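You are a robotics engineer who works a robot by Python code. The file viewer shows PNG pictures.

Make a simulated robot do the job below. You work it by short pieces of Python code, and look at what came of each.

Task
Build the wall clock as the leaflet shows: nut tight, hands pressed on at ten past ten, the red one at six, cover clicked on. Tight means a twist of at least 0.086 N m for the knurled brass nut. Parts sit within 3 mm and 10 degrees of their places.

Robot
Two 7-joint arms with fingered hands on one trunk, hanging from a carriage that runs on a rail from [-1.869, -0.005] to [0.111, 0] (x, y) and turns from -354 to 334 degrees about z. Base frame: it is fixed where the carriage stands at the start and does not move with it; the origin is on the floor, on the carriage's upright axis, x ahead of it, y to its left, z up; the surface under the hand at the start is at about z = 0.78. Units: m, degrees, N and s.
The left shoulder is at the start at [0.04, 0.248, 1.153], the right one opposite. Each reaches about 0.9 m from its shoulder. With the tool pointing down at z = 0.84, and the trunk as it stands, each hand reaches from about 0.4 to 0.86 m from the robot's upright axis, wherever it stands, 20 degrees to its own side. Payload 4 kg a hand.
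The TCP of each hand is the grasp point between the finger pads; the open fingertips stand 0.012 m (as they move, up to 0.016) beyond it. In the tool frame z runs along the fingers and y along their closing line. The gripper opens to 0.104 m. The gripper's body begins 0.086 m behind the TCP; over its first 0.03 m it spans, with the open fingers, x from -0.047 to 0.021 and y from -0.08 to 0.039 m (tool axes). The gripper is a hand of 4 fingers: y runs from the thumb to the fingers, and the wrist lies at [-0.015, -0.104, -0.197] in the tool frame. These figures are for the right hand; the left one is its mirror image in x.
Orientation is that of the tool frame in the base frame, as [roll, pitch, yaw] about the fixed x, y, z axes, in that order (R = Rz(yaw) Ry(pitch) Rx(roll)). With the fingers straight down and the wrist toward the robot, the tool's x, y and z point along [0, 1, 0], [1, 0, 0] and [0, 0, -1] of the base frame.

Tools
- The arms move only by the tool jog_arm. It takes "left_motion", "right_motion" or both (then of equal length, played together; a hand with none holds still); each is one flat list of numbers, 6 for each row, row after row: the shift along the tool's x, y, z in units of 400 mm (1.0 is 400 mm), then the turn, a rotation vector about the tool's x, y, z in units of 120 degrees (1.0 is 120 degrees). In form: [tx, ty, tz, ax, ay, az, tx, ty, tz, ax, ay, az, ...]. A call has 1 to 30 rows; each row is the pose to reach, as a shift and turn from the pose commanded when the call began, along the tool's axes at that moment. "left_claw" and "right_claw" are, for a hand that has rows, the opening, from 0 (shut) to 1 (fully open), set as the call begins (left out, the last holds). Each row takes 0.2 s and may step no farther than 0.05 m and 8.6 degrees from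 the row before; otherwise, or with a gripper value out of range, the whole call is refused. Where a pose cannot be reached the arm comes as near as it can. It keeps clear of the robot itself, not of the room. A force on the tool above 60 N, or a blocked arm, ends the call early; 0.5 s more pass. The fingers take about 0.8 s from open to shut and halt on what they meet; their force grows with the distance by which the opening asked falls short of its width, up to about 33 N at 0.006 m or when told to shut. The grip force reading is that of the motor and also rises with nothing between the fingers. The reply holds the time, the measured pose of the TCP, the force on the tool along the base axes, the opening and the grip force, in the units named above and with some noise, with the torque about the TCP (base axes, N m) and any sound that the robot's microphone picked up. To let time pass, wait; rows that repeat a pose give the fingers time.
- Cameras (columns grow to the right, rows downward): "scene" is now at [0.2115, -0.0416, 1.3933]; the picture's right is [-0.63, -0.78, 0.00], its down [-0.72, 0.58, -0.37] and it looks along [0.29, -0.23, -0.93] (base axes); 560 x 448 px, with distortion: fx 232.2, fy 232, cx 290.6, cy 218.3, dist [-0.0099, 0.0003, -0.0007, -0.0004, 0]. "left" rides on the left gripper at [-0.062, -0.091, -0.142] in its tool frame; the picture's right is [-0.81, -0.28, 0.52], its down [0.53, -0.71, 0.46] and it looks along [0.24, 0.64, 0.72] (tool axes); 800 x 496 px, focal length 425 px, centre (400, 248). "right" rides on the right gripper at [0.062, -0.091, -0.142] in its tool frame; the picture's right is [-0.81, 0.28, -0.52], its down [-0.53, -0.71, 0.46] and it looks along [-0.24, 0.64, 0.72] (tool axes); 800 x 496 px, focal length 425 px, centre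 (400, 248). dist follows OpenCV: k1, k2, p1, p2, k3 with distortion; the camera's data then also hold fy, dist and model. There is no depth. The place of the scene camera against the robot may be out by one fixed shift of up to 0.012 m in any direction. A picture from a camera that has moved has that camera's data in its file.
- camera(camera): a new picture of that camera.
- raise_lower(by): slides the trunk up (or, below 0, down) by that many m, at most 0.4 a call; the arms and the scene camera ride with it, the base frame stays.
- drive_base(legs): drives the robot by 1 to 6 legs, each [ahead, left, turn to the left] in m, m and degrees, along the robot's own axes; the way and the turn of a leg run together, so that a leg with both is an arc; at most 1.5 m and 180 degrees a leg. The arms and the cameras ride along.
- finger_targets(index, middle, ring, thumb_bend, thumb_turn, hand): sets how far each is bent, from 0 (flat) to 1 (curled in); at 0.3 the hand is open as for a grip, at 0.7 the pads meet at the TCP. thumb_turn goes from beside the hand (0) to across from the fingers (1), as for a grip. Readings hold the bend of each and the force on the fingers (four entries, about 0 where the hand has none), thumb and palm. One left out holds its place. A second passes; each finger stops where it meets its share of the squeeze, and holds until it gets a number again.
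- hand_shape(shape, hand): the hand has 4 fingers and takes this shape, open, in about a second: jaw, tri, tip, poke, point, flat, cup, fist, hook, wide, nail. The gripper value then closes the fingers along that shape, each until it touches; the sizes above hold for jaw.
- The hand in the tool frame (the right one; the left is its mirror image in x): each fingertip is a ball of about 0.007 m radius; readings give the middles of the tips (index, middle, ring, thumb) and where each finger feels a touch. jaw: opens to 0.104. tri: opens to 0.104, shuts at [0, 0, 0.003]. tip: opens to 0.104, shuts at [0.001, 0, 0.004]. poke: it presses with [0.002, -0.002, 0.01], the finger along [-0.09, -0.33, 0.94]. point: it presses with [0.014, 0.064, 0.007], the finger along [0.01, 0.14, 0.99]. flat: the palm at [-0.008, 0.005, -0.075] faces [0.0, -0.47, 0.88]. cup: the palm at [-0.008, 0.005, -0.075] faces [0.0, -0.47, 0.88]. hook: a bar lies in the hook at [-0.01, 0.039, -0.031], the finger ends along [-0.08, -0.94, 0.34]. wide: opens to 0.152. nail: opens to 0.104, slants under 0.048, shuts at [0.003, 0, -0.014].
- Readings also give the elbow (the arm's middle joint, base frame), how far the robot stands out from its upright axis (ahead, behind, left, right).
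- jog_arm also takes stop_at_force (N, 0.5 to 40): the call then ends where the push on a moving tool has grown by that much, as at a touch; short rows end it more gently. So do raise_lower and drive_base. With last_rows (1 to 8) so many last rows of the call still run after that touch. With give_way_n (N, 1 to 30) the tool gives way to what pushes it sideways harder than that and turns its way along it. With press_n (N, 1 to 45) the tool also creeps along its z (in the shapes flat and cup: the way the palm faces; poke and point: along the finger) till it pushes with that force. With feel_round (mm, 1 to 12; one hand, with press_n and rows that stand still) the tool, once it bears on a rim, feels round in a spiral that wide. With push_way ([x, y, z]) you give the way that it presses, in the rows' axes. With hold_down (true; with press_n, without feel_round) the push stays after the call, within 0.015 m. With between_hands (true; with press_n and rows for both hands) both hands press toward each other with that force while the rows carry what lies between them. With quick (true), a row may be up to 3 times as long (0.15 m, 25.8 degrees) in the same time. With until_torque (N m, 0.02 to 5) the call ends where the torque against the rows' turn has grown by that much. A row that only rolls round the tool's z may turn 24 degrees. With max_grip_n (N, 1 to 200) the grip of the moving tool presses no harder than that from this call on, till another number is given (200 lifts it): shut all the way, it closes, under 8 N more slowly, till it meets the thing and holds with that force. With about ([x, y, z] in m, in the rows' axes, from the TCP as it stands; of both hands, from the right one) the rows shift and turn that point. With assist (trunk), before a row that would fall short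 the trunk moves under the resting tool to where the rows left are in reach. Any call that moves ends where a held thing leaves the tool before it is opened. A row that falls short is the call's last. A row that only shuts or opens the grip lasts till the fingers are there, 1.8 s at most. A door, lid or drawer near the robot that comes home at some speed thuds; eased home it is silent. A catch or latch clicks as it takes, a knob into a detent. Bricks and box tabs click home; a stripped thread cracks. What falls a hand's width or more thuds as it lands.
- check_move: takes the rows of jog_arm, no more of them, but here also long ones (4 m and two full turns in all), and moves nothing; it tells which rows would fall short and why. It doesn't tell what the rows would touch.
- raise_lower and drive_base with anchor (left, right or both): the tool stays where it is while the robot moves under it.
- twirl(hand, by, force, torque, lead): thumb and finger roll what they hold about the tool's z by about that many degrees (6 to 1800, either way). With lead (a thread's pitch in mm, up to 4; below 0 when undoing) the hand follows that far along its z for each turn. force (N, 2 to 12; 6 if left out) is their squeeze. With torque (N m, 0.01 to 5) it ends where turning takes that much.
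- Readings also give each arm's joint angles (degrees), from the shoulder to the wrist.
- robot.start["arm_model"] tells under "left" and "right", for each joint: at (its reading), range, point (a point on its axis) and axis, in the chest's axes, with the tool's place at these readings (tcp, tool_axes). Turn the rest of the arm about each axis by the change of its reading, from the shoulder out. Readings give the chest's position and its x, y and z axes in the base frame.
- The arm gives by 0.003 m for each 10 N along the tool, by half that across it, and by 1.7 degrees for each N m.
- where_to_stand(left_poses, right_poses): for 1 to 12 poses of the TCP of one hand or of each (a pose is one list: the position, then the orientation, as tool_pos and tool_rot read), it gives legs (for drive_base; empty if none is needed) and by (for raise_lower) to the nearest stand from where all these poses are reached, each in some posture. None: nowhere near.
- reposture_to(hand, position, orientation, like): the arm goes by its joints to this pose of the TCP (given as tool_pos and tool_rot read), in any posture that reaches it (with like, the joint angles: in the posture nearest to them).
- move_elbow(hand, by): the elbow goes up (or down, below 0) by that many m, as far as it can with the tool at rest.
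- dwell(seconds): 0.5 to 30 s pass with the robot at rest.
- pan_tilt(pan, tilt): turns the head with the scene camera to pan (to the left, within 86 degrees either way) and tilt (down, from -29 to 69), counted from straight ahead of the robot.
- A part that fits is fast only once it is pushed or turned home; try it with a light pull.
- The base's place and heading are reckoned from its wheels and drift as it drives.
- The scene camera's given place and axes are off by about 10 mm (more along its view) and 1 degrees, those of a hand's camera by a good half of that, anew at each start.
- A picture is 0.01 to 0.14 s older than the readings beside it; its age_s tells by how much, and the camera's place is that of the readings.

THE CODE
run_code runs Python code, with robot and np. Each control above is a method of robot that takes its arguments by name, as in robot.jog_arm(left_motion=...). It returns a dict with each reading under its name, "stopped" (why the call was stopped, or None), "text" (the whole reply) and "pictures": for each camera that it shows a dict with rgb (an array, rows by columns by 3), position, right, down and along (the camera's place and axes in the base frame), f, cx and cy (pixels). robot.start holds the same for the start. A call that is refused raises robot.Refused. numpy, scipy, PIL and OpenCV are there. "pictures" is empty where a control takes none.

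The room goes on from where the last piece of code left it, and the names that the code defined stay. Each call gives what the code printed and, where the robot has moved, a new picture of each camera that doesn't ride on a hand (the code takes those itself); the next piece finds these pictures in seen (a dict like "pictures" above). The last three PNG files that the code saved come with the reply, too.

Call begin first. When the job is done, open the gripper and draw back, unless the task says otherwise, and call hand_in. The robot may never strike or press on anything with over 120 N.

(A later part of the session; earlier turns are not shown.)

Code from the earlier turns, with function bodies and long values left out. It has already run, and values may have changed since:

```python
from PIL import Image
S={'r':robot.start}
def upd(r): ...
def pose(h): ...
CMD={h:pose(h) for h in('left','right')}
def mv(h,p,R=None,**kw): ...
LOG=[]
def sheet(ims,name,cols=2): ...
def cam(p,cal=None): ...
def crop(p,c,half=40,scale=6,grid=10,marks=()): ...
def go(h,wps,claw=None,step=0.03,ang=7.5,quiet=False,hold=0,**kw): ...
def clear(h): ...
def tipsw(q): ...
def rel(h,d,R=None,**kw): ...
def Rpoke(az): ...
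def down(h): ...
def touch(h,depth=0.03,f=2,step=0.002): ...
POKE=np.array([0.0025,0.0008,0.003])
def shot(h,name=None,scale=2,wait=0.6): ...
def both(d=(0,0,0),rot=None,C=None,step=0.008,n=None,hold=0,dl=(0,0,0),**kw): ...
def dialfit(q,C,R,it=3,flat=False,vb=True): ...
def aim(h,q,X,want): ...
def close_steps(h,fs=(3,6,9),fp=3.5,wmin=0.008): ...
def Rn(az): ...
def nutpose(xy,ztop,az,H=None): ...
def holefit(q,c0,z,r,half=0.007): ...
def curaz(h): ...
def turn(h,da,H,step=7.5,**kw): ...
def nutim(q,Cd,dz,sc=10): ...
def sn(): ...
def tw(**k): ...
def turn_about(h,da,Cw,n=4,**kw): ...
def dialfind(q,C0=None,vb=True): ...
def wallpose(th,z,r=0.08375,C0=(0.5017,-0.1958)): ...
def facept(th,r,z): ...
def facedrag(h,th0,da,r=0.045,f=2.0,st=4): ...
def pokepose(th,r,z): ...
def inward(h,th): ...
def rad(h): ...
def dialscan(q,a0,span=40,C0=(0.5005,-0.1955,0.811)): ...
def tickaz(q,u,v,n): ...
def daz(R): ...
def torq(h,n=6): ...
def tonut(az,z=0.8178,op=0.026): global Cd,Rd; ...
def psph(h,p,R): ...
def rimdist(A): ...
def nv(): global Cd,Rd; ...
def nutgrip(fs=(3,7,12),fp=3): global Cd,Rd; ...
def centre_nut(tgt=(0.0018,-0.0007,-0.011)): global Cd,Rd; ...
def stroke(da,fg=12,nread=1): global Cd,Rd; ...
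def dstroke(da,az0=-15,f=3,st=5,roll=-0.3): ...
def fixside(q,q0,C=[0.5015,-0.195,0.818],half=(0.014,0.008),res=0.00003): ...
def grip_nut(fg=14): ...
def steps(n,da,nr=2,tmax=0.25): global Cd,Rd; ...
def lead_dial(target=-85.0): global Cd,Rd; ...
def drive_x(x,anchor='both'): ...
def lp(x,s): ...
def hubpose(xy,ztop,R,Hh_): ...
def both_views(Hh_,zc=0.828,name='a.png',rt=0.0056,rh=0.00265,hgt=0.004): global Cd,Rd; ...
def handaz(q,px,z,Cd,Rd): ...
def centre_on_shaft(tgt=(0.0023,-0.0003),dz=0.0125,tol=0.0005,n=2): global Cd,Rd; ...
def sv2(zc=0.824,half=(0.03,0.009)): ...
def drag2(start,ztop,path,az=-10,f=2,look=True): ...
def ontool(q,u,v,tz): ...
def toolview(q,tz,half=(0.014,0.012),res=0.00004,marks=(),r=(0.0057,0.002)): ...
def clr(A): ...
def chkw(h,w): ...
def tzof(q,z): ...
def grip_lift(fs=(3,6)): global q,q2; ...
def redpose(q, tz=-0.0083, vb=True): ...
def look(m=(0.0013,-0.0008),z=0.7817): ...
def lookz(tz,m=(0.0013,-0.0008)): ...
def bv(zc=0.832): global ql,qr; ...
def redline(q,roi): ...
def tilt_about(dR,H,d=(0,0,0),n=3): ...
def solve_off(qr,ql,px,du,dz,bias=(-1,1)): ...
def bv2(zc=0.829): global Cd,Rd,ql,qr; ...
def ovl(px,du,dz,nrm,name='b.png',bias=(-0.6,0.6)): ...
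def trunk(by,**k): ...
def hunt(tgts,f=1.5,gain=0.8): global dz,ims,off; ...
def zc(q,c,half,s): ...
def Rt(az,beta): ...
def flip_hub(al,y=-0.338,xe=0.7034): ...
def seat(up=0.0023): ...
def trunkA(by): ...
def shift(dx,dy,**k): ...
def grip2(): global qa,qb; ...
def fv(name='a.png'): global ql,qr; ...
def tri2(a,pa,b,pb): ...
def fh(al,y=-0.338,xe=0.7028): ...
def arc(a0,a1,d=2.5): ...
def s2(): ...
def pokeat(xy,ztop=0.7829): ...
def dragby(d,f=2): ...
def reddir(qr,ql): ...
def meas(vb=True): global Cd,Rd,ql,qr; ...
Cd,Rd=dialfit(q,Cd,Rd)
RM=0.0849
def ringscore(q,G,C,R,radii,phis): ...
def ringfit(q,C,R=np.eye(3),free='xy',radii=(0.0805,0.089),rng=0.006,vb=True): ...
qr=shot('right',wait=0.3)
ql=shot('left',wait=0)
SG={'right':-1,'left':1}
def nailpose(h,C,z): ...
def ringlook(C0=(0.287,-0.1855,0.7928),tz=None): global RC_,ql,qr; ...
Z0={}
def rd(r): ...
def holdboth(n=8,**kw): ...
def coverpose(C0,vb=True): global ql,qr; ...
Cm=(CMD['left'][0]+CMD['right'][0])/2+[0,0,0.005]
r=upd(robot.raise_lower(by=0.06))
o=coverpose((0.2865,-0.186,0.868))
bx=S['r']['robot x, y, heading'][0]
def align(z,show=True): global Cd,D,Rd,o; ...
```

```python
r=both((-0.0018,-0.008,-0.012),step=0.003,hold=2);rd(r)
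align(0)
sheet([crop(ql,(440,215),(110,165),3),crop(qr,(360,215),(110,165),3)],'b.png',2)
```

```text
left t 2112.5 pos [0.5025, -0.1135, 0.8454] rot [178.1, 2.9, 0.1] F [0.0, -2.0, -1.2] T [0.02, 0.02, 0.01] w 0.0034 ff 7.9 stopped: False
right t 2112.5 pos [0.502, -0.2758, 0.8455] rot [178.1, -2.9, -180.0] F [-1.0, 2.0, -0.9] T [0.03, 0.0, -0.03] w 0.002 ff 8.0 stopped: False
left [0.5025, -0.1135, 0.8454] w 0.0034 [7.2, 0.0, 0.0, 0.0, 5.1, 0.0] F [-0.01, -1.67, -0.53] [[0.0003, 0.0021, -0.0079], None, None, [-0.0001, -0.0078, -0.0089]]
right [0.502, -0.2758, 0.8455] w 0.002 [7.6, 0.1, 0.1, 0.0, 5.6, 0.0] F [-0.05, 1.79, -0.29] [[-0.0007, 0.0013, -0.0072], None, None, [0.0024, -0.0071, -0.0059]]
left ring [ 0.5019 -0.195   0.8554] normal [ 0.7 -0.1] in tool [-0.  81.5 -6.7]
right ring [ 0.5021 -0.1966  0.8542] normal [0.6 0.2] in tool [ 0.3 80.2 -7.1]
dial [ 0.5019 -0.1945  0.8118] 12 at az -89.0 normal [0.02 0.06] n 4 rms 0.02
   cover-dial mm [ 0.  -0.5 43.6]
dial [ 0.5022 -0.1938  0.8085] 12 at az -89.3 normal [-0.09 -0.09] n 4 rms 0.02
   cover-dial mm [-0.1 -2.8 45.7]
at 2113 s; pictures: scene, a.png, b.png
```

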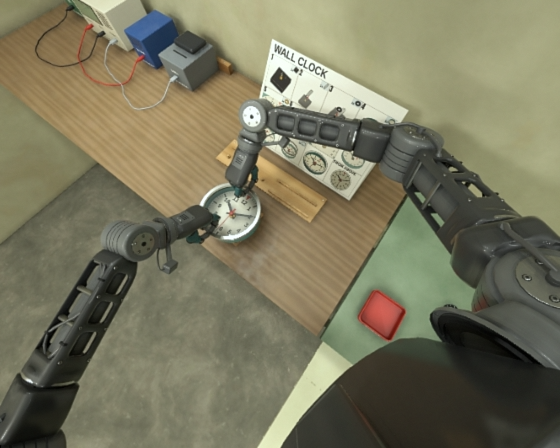

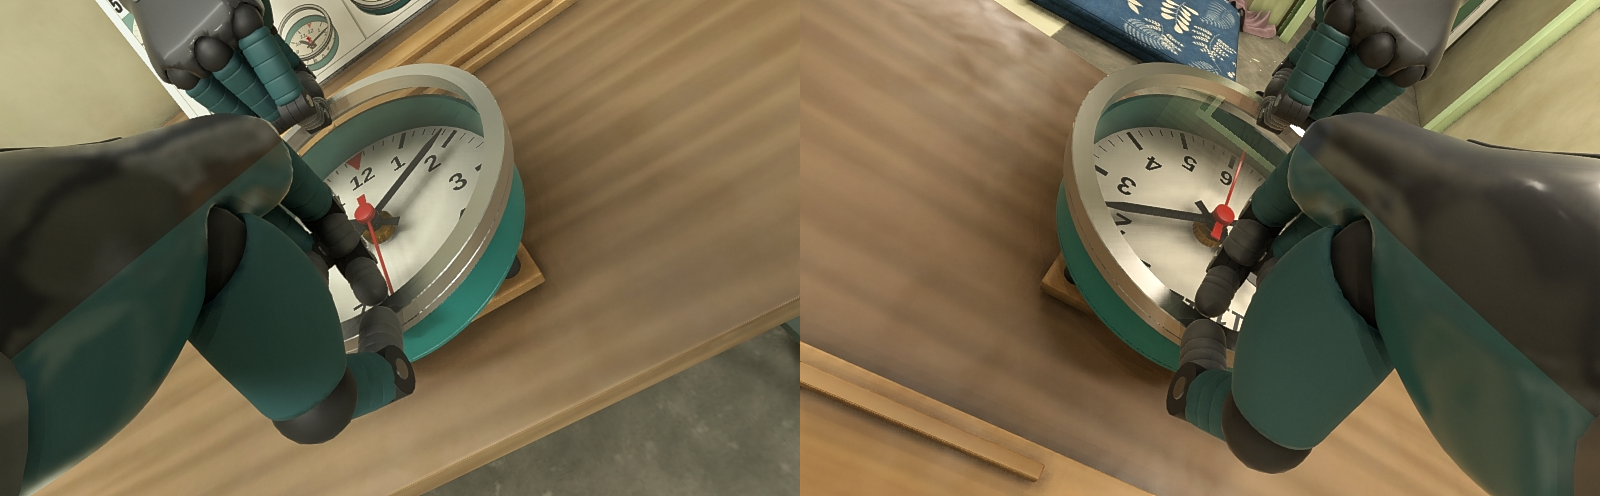

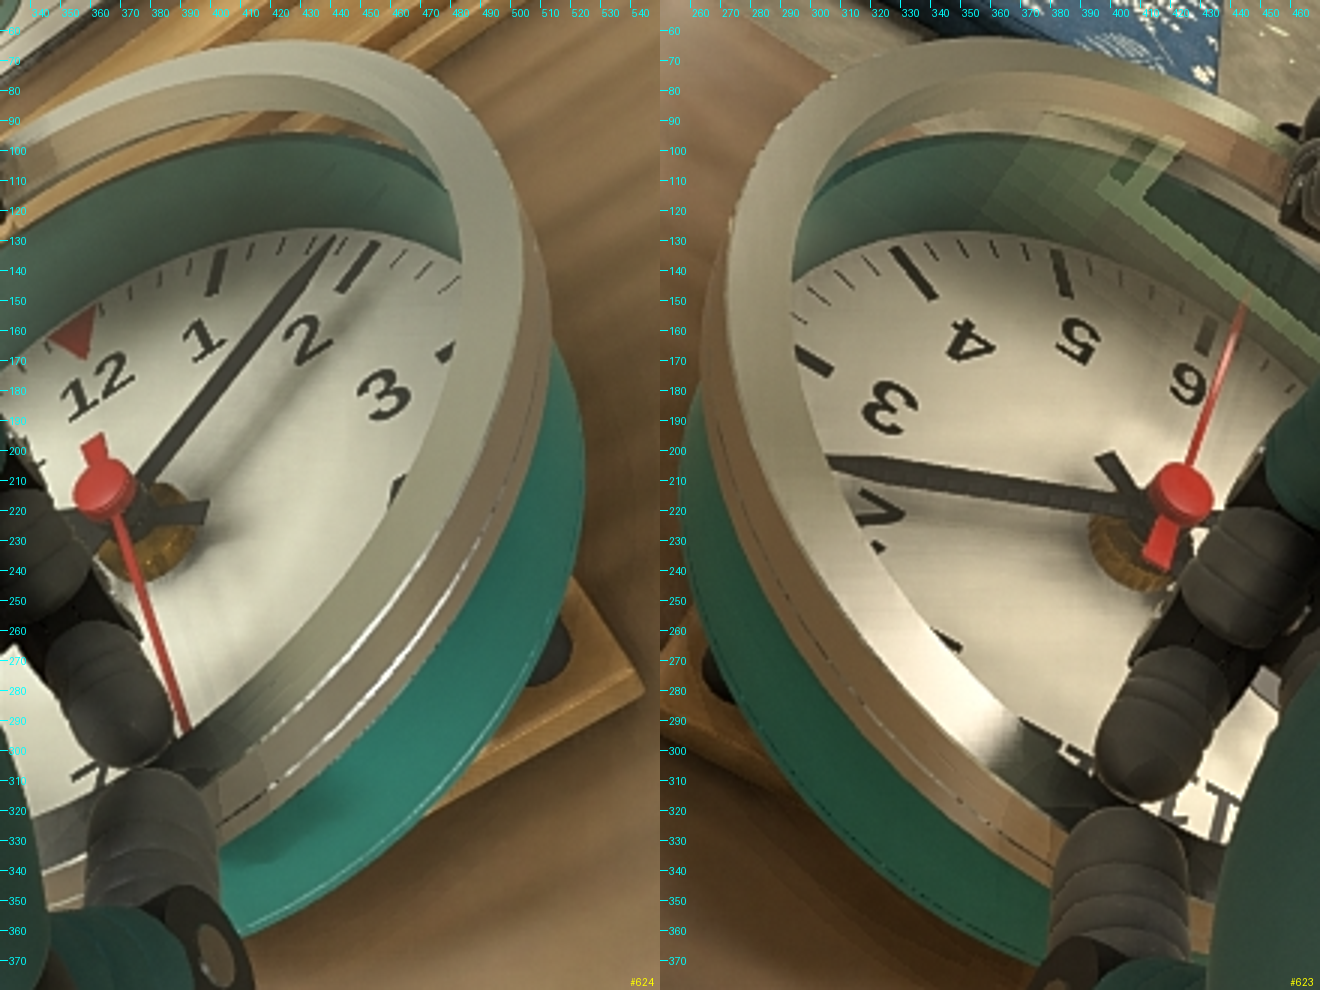

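```python
def tri_off():
    A=np.zeros((3,3));b=np.zeros(3)
    for h,q in (('left',ql),('right',qr)):
        d=o[h][0]-cam(q)[0];d/=np.linalg.norm(d);M=np.eye(3)-0.97*np.outer(d,d);A+=M;b+=M@(o[h][0]-D[h][0])
    x=np.linalg.solve(A,b);print('=> offset mm',(x*1e3).round(1));return x
def pics(): sheet([crop(ql,(440,215),(110,165),3),crop(qr,(360,215),(110,165),3)],'a.png',2)
x=tri_off()
r=both((-x[0],-x[1],-0.0025),step=0.001,hold=3);rd(r)
align(0,False);x=tri_off();pics()
```

```text
=> offset mm [ 0.3 -0.5 43.8]
left t 2114.3 pos [0.5027, -0.1118, 0.8429] rot [178.1, 2.9, 0.1] F [-0.1, -2.1, -1.8] T [0.08, 0.01, 0.02] w 0.0033 ff 8.2 stopped: False
right t 2114.3 pos [0.5021, -0.2758, 0.8436] rot [178.1, -2.9, -180.0] F [0.1, 1.1, -0.7] T [0.02, -0.03, 0.05] w 0.002 ff 8.1 stopped: False
left [0.5027, -0.1118, 0.8429] w 0.0033 [7.2, 0.0, 0.1, 0.0, 5.6, 0.1] F [-0.07, -1.92, -0.65] [[-0.0002, 0.0022, -0.0078], None, None, [0.0005, -0.0067, -0.008]]
right [0.5021, -0.2758, 0.8436] w 0.002 [7.4, 0.0, 0.0, 0.0, 5.9, 0.0] F [0.02, 2.29, -0.27] [[-0.0007, 0.0025, -0.0071], None, None, [0.0004, -0.0069, -0.0072]]
left ring [ 0.5028 -0.1931  0.8529] normal [ 0.5 -0.4] in tool [-0.2 80.9 -7.1]
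right ring [ 0.5016 -0.1939  0.8523] normal [ 0.6 -0.2] in tool [-0.  80.5 -6.6]
dial [ 0.5027 -0.1938  0.8115] 12 at az -89.1 normal [-0.02 -0.08] n 4 rms 0.02
   cover-dial mm [ 0.1  0.7 41.4]
dial [ 0.5017 -0.1923  0.8097] 12 at az -89.2 normal [-0.07 -0.2 ] n 4 rms 0.02
   cover-dial mm [-0.1 -1.6 42.6]
=> offset mm [ 0.3  0.2 41.2]
at 2115 s; pictures: scene, a.png
```

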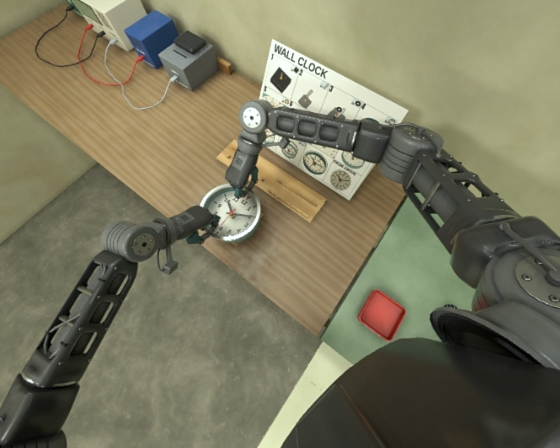

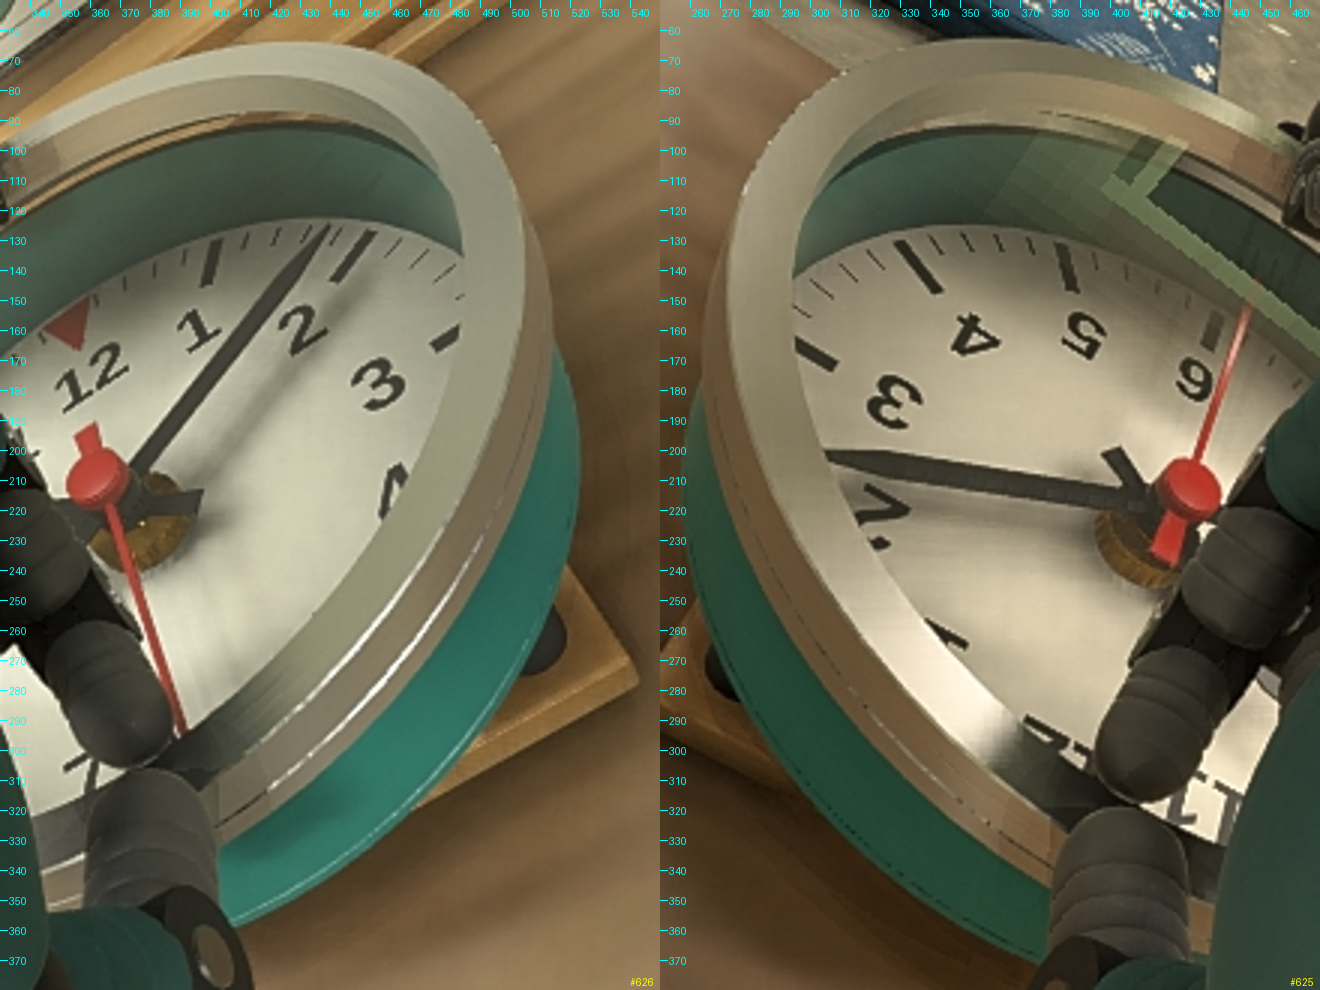

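```python
r=both((-0.0002,-0.0001,-0.003),step=0.0007,hold=3);rd(r)
align(0,False);x=tri_off();pics()
```

```text
left t 2116.5 pos [0.5024, -0.1114, 0.8406] rot [178.1, 2.9, 0.1] F [0.2, -2.1, -1.1] T [0.04, 0.03, 0.02] w 0.0033 ff 8.0 stopped: False
right t 2116.5 pos [0.5014, -0.2765, 0.8395] rot [178.1, -2.9, -180.0] F [-0.7, 1.4, -0.9] T [-0.03, 0.0, 0.03] w 0.002 ff 8.2 stopped: False
left [0.5024, -0.1114, 0.8406] w 0.0033 [8.0, 0.1, 0.0, 0.0, 5.6, 0.0] F [0.28, -2.02, -0.58] [[0.0001, 0.0013, -0.0075], None, None, [0.0009, -0.0057, -0.0084]]
right [0.5014, -0.2765, 0.8395] w 0.002 [7.8, 0.1, 0.0, 0.1, 5.6, 0.0] F [0.0, 2.25, -0.5] [[-0.0012, 0.0024, -0.007], None, None, [0.0022, -0.0067, -0.007]]
left ring [ 0.5021 -0.1935  0.8498] normal [ 0.3 -0.4] in tool [ 0.2 81.4 -6.8]
right ring [ 0.5001 -0.1954  0.8483] normal [ 0.4 -0.2] in tool [ 0.3 80.5 -6.6]
dial [ 0.5024 -0.1937  0.8119] 12 at az -89.0 normal [-0.03  0.02] n 5 rms 0.02
   cover-dial mm [-0.3  0.2 37.9]
dial [ 0.5006 -0.194   0.81  ] 12 at az -89.1 normal [-0.01  0.08] n 5 rms 0.03
   cover-dial mm [-0.5 -1.4 38.3]
=> offset mm [-0.1 -0.4 37.5]
at 2117 s; pictures: scene, a.png
```

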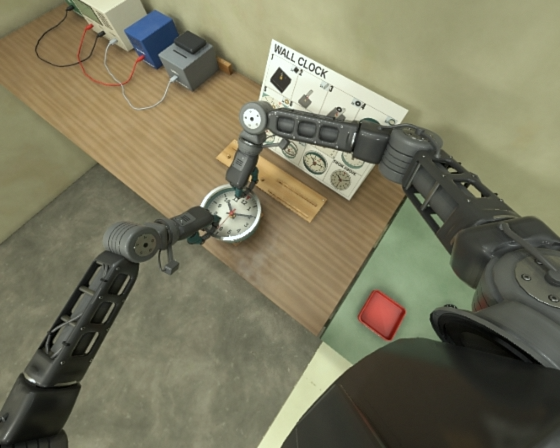

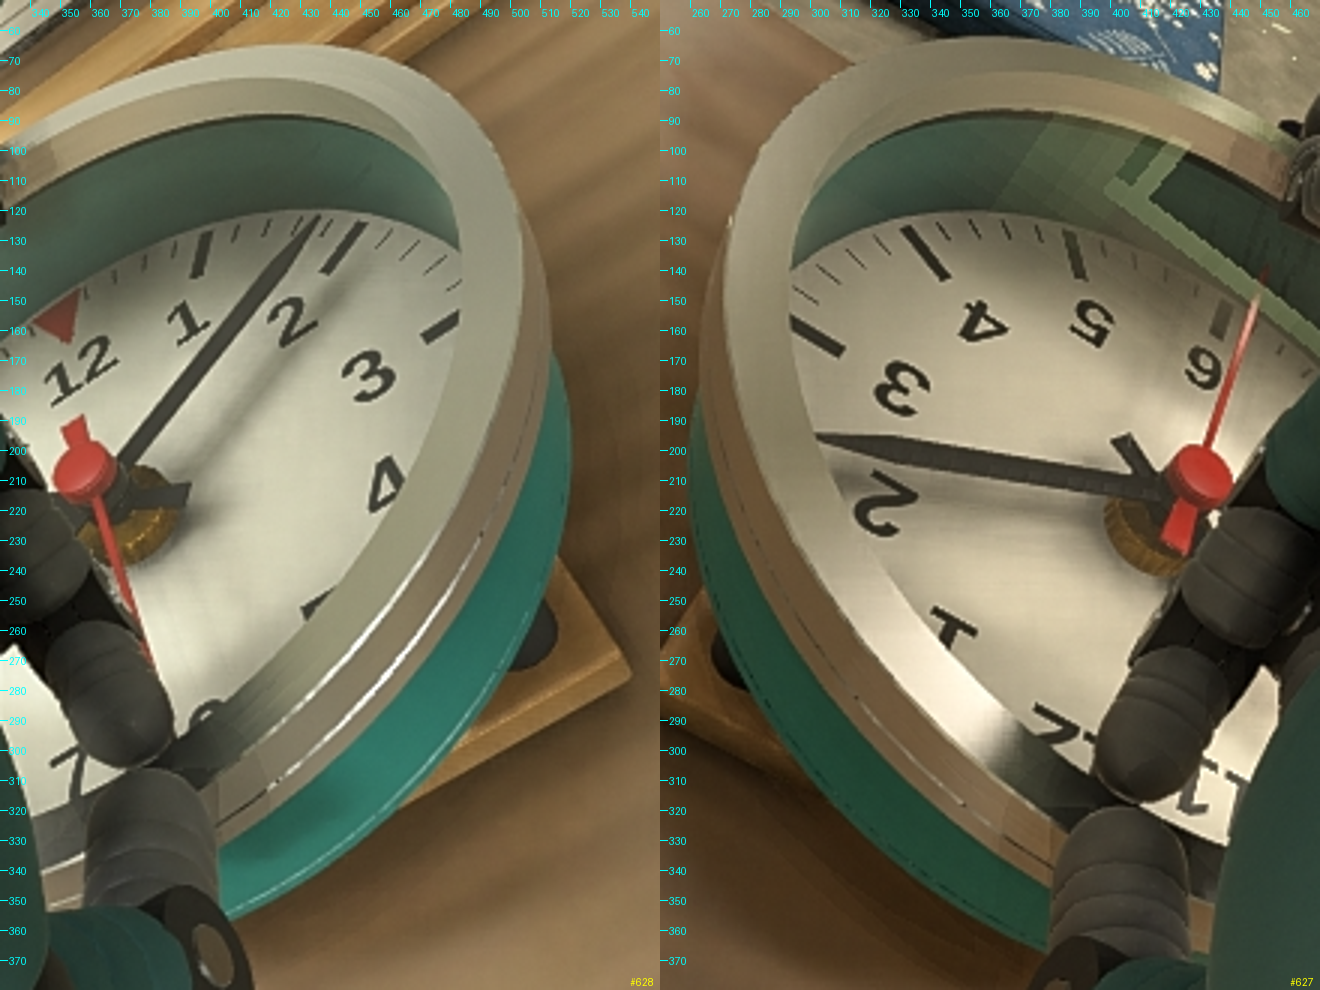

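```python
r=both((0,0.0001,-0.0025),step=0.0005,hold=3);rd(r)
align(0,False);x=tri_off();pics()
```

```text
!! ['stopped in row 7 (right hand): the held thing left the tool; the commanded pose is now the measured one']
left t 2118.9 pos [0.5016, -0.1134, 0.8395] rot [178.1, 2.9, 0.1] F [-0.3, -2.6, -0.3] T [0.01, 0.0, -0.01] w 0.0027 ff 7.7 stopped: True
right t 2118.9 pos [0.5035, -0.2741, 0.8397] rot [178.1, -2.9, -180.0] F [0.2, 3.4, -0.4] T [-0.06, 0.0, -0.03] w 0.0 ff 8.3 stopped: True
left [0.5016, -0.1134, 0.8395] w 0.0027 [7.5, 0.0, 0.0, 0.0, 5.0, 0.1] F [-0.3, -2.6, -0.3] [[0.0004, 0.0023, -0.0082], None, None, [0.0007, -0.0058, -0.0078]]
right [0.5035, -0.2741, 0.8397] w 0.0 [5.8, 0.1, 0.0, 0.1, 0.0, 0.0] F [0.2, 3.4, -0.4] [[0.0022, -0.0014, -0.0108], None, None, None]
left ring [ 0.5025 -0.1898  0.8504] normal [-0.7 -1. ] in tool [ 0.6 78.4 -8.7]
right ring [ 0.5012 -0.1988  0.8483] normal [-0.3  0. ] in tool [ 0.  75.7 -8. ]
dial [ 0.5024 -0.1923  0.8124] 12 at az -89.3 normal [-0.1  -0.16] n 5 rms 0.02
   cover-dial mm [ 0.1  2.5 38.1]
dial [ 0.5012 -0.1943  0.8104] 12 at az -89.4 normal [ 0.03 -0.08] n 5 rms 0.03
   cover-dial mm [-0.1 -4.5 38. ]
=> offset mm [ 1.1 -1.1 35.5]
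at 2119 s; pictures: scene, a.png
```

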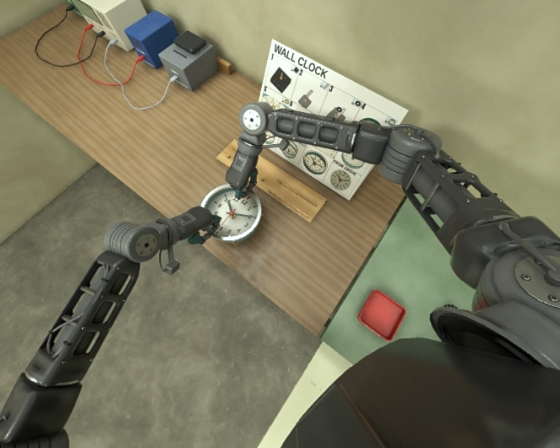

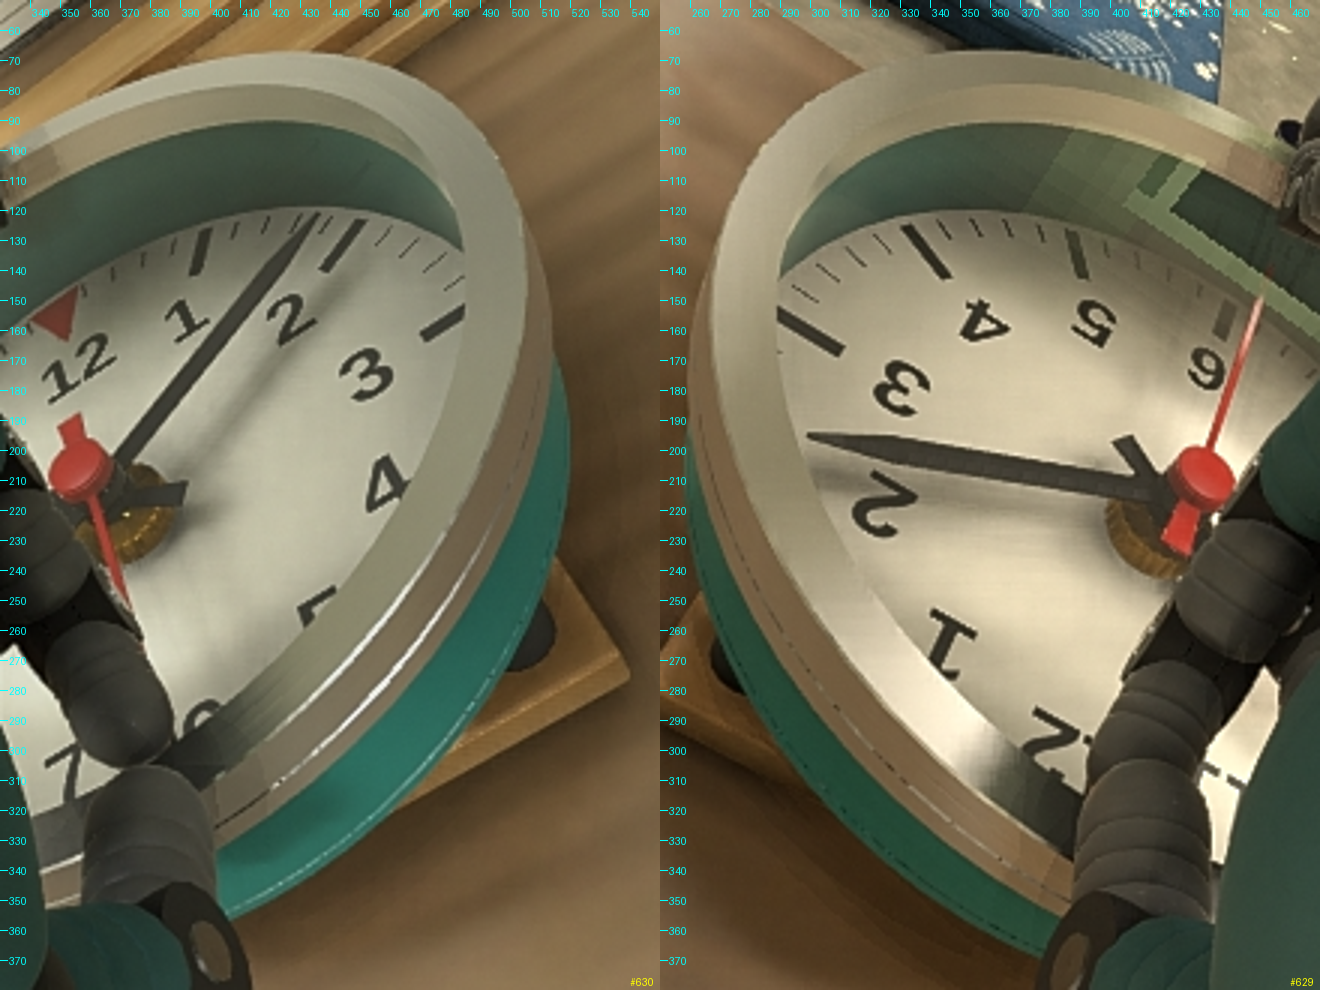

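```python
r=holdboth(5,left_claw=0.16,right_claw=0.16)
r=both((0,0,0.025),step=0.005,hold=1)
def align2(C0=(0.502,-0.1945,0.846)):
    global o,D
    o=coverpose(C0);D={}
    for h,q in (('left',ql),('right',qr)):
        D[h]=dialfit(q,[0.5015,-0.1945,0.8105],Rd);print('   cover-dial mm',((o[h][0]-D[h][0])*1e3).round(1))
    return tri_off()
x=align2()
sheet([Image.fromarray(ql['rgb']),Image.fromarray(qr['rgb'])],'b.png',2);pics()
```

```text
None []
left [0.5017, -0.113, 0.8395] w 0.0171 [0.0, 0.0, 0.0, 0.1, 0.0, 0.0] F [-0.02, -0.52, -0.15] None
right [0.5013, -0.2757, 0.838] w 0.016 [0.1, 0.0, 0.0, 0.1, 0.0, 0.1] F [-0.11, 0.66, 0.05] None
left t 2122.7 pos [0.5014, -0.1117, 0.8639] rot [178.1, 2.9, 0.1] F [-0.1, 0.0, 0.1] T [0.0, 0.01, 0.0] w 0.0171 ff 0.1 stopped: False
right t 2122.7 pos [0.5011, -0.2758, 0.8632] rot [178.1, -2.9, -180.0] F [-0.6, 0.9, -0.7] T [0.0, 0.0, 0.01] w 0.016 ff 0.0 stopped: False
left ring [ 0.5014 -0.1946  0.8468] normal [-0.3  0.1] in tool [ 2.  81.2 20.2]
right ring [ 0.5002 -0.1965  0.8458] normal [-0.1  0.2] in tool [-1.3 79.6 20. ]
dial [ 0.5017 -0.1943  0.8121] 12 at az -89.2 normal [-0.27 -0.08] n 6 rms 0.03
   cover-dial mm [-0.3 -0.3 34.8]
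dial [ 0.501  -0.1956  0.8112] 12 at az -89.4 normal [-0.17  0.17] n 6 rms 0.03
   cover-dial mm [-0.7 -1.  34.6]
=> offset mm [-0.4 -0.7 34.4]
at 2123 s; pictures: scene, b.png, a.png
```

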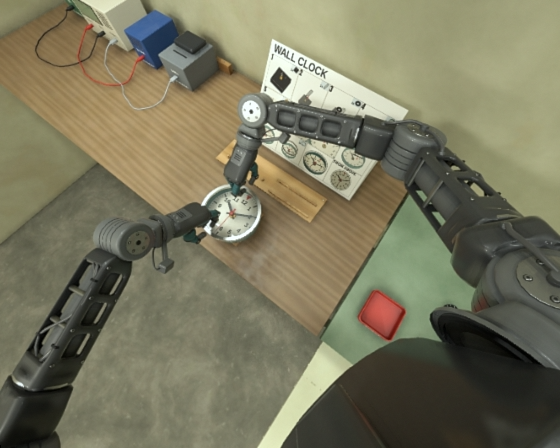

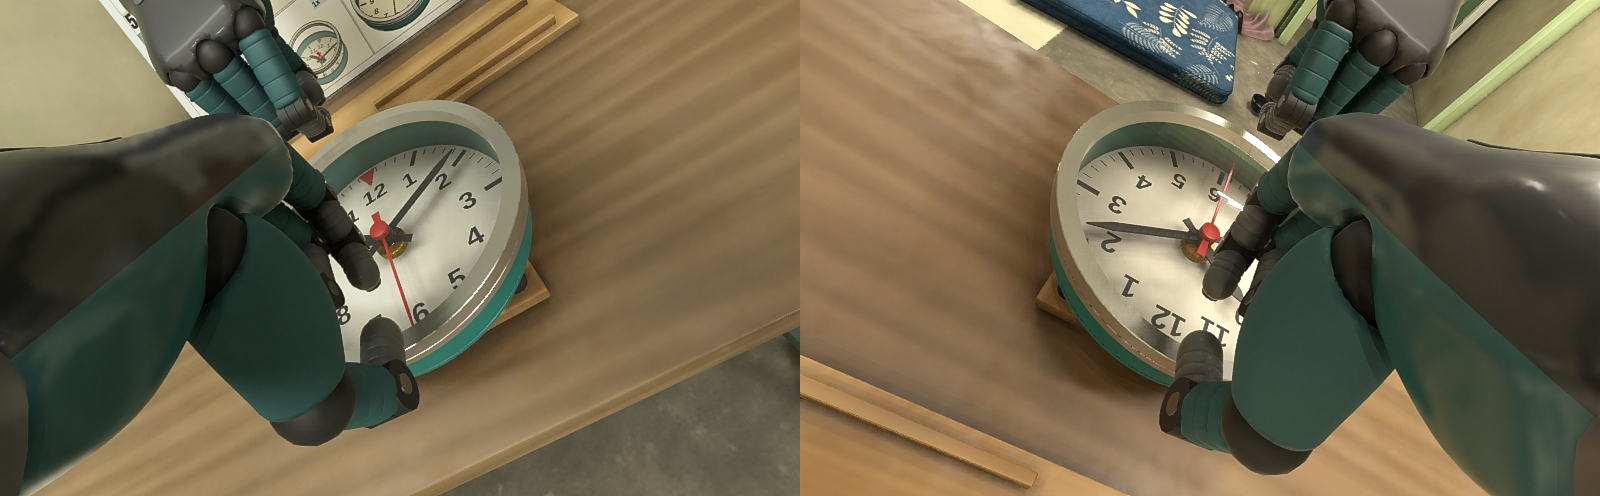

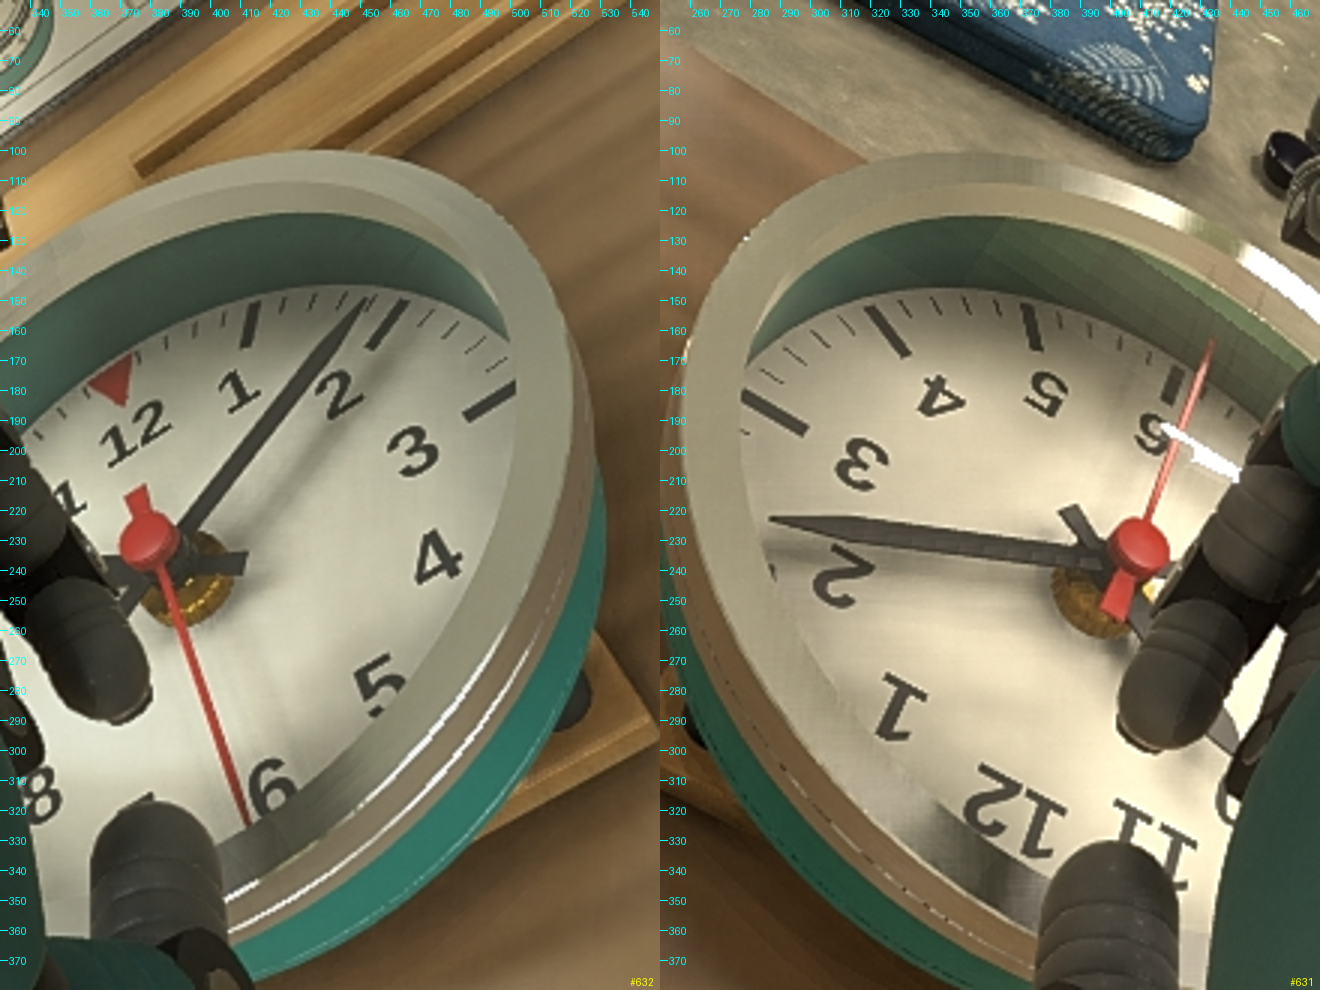

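```python
r=both((0,0,0.02),step=0.01)
PK={'right':POKE.copy(),'left':POKE*[-1,1,1]}
RPk={'right':Rpoke(90),'left':Rpoke(-90)}
Cv=np.array([0.501,-0.1955,0.8455])
for h in('left','right'):
    r=upd(robot.hand_shape(shape='poke',hand=h));CMD[h]=pose(h)
for h in('left','right'):
    s=Cv+[0,SG[h]*RM,0.007+0.010]
    chkw(h,[(s-RPk[h]@PK[h],RPk[h])])
    mv(h,s-RPk[h]@PK[h],RPk[h],step=0.008,hold=1)
clear('right')
def pokelook():
    global qr,ql,E
    qr=shot('right',wait=0.3);ql=shot('left',wait=0);ims=[];E={}
    for h,q in (('left',ql),('right',qr)):
        Cf,Rf=ringfit(q,Cv,free='xyz');t=tipsw(q)[0];E[h]=t-(Cf+[0,SG[h]*RM,0.007]);print(h,'tip off mm',(E[h]*1e3).round(1))
        ims.append(crop(q,(400,310),(100,75),4,marks=[t,Cf+[0,SG[h]*RM,0]]))
    sheet(ims,'a.png',2)
pokelook()
```

```text
left t 2124.2 pos [0.5033, -0.1133, 0.8835] rot [178.1, 2.9, 0.1] F [0.0, 0.5, 0.6] T [0.0, -0.04, -0.01] w 0.0171 ff 0.0 stopped: False
right t 2124.2 pos [0.5025, -0.2747, 0.8818] rot [178.1, -2.9, -180.0] F [-0.3, -0.5, 0.4] T [0.01, -0.02, 0.0] w 0.016 ff 0.1 stopped: False
every row is in reach
left fingertips at the last pose, as now bent (base frame): [[0.498, -0.11, 0.862], [0.51, -0.09, 0.908], [0.526, -0.085, 0.915], [0.495, -0.093, 0.903]]
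left t 2128.7 pos [0.5029, -0.1084, 0.864] rot [161.9, 0.0, 0.1] F [0.0, -1.1, -0.6] T [-0.01, 0.02, 0.0] w 0.0 ff 0.1 stopped: None
every row is in reach
right fingertips at the last pose, as now bent (base frame): [[0.501, -0.281, 0.865], [0.512, -0.3, 0.911], [0.528, -0.307, 0.917], [0.497, -0.298, 0.905]]
right t 2130.0 pos [0.5035, -0.2839, 0.8664] rot [162.3, 0.1, 179.9] F [0.6, 0.5, 0.2] T [0.0, -0.02, 0.02] w 0.0001 ff 0.0 stopped: None
right q [52.3, 38.3, -56.5, 70.5, 115.1, -79.8, -86.2] elbow [ 0.169 -0.48   1.055] leaflet dist 0.160 min z 1.024
ring [ 0.5013 -0.1944  0.8455] normal [0. 0.] score 38.8
left tip off mm [-3.5 -0.4  8.5]
ring [ 0.5012 -0.1944  0.8444] normal [0. 0.] score 41.1
right tip off mm [-0.9 -1.5 13.5]
at 2131 s; pictures: scene, a.png
```

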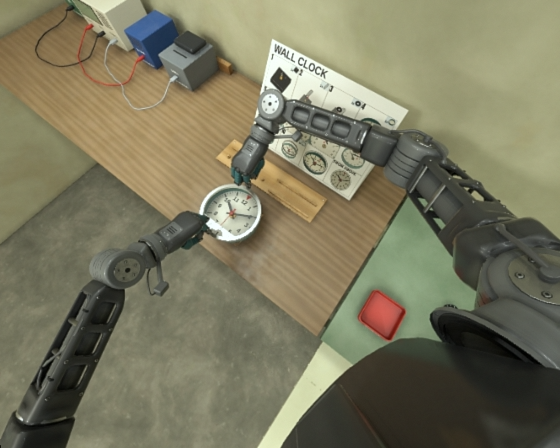

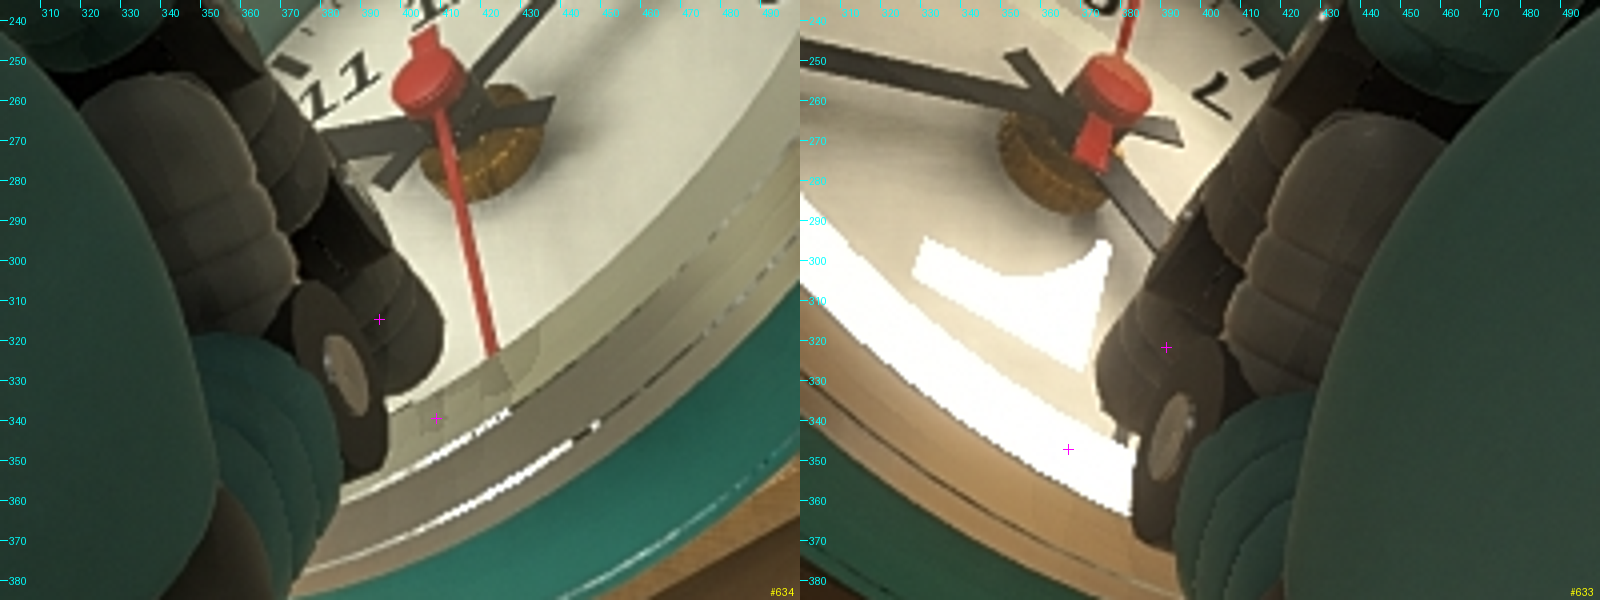

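```python
for h in('left','right'):
    e=E[h];rel(h,[-e[0],-e[1]-SG[h]*0.0007,-(e[2]-0.003)],step=0.003,hold=1,quiet=True)
pokelook()
print(down('left'),down('right'))
def pressboth(f,n=8):
    r=holdboth(n,press_n=f,push_way=down('right'))
    for h in('left','right'):CMD[h]=pose(h)
    return r
if max(abs(E[h][1]) for h in E)<0.0025:
    r=pressboth(2,10)
    pokelook()
```

```text
ring [ 0.5019 -0.1919  0.8471] normal [0. 0.] score 38.6
left tip off mm [-0.3 -1.8  3.2]
ring [ 0.5009 -0.195   0.8443] normal [0. 0.] score 38.5
right tip off mm [0.  0.9 3.3]
[-4.8337593377073004e-17, -0.3090169943749475, 0.9510565162951538] [-7.469064406517877e-17, -0.30901699437494756, 0.9510565162951536]
None ['heard: snap']
left [0.5058, -0.1086, 0.854] w 0.0 [2.3, 0.0, 0.0, 0.1, 0.0, 0.0] F [0.04, 0.12, 1.05] [[-0.0013, 0.0008, 0.0088], None, None, None]
right [0.5044, -0.2801, 0.8538] w 0.0001 [2.4, 0.0, 0.0, 0.0, 0.0, 0.1] F [-0.1, 0.13, 1.95] [[0.0015, 0.0006, 0.0082], None, None, None]
ring [ 0.5021 -0.1932  0.8469] normal [0. 0.] score 40.0
left tip off mm [ 1.1 -1.9 -2. ]
ring [ 0.5016 -0.197   0.8454] normal [0. 0.] score 37.1
right tip off mm [ 0.1  0.5 -0.8]
at 2136 s; pictures: scene, a.png
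```

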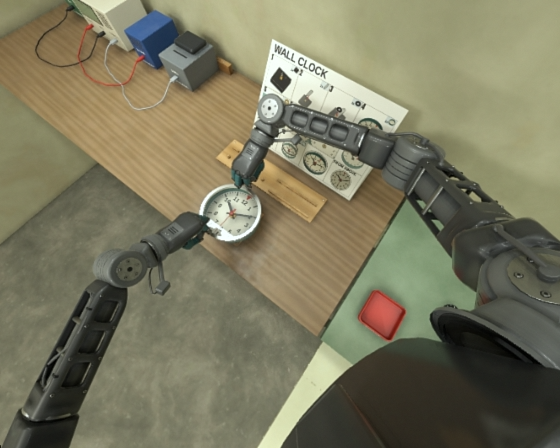

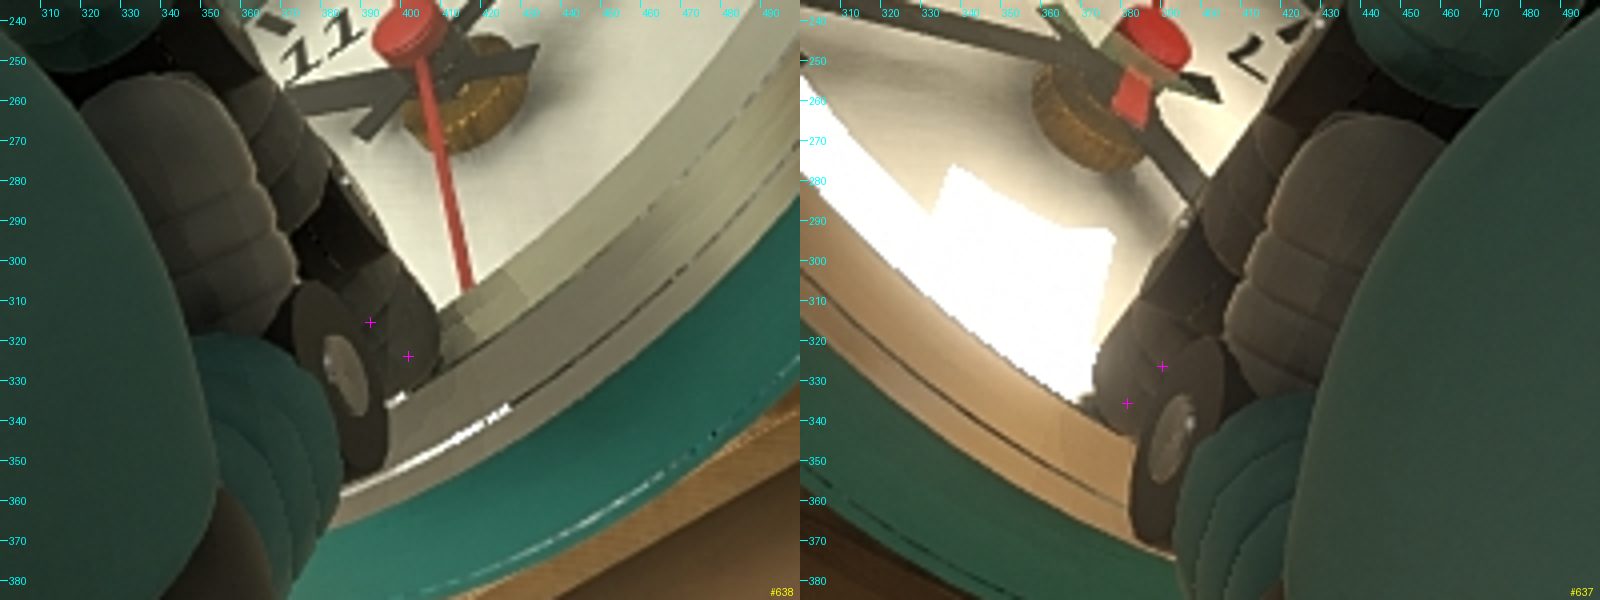

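```python
r=pressboth(4,6)
r=pressboth(7,8)
pokelook()
r=both((0,0,0.004),step=0.002)
r=both((0,0,0.03),step=0.008,hold=1)
x=align2()
```

```text
None []
left [0.5055, -0.1084, 0.8539] w 0.0 [4.5, 0.1, 0.1, 0.1, 0.0, 0.0] F [-0.11, 0.15, 3.85] [[0.0012, 0.0021, 0.0101], None, None, None]
right [0.5044, -0.2808, 0.8537] w 0.0001 [3.7, 0.1, 0.0, 0.0, 0.1, 0.1] F [-0.15, 1.02, 3.51] [[0.0019, 0.0001, 0.009], None, None, None]
None []
left [0.5071, -0.1095, 0.8535] w 0.0 [6.8, 0.1, 0.0, 0.1, 0.0, 0.0] F [-1.08, 0.43, 6.61] [[-0.0021, -0.001, 0.0073], None, None, None]
right [0.5053, -0.282, 0.8522] w 0.0001 [6.9, 0.1, 0.0, 0.0, 0.1, 0.1] F [-1.15, 0.55, 6.57] [[0.0025, 0.001, 0.0078], None, None, None]
ring [ 0.5011 -0.1919  0.8469] normal [0. 0.] score 39.9
left tip off mm [ 1.2 -4.  -3.6]
ring [ 0.5006 -0.1939  0.8456] normal [0. 0.] score 36.4
right tip off mm [ 1.   1.1 -1.8]
left t 2141.7 pos [0.5053, -0.109, 0.854] rot [161.9, 0.0, 0.1] F [0.7, 0.4, 1.2] T [0.02, 0.01, 0.06] w 0.0 ff 0.0 stopped: False
right t 2141.7 pos [0.5039, -0.2797, 0.8545] rot [162.3, 0.1, 180.0] F [-0.1, -0.6, 1.5] T [0.0, 0.01, 0.02] w 0.0001 ff 0.0 stopped: False
left t 2142.9 pos [0.505, -0.1089, 0.8852] rot [161.9, 0.0, 0.1] F [0.4, -0.4, -0.8] T [-0.01, 0.01, -0.01] w 0.0 ff 0.0 stopped: False
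right t 2142.9 pos [0.5037, -0.2799, 0.8846] rot [162.3, 0.1, 180.0] F [0.4, -0.4, -1.2] T [0.0, -0.01, 0.0] w 0.0001 ff 0.1 stopped: False
left ring [ 0.5023 -0.1932  0.8463] normal [-0.1  0.1] in tool [-1.9 68.8 63.4]
right ring [ 0.5003 -0.1956  0.8456] normal [-0.2  0.4] in tool [ 1.7 69.6 62. ]
dial [ 0.5023 -0.1938  0.8109] 12 at az -89.1 normal [0.03 0.21] n 5 rms 0.02
   cover-dial mm [-0.   0.7 35.4]
dial [ 0.5006 -0.1942  0.81  ] 12 at az -89.4 normal [-0.07  0.13] n 5 rms 0.03
   cover-dial mm [-0.3 -1.4 35.6]
=> offset mm [ 0.1 -0.2 34.8]
at 2143 s; pictures: scene, a.png
```

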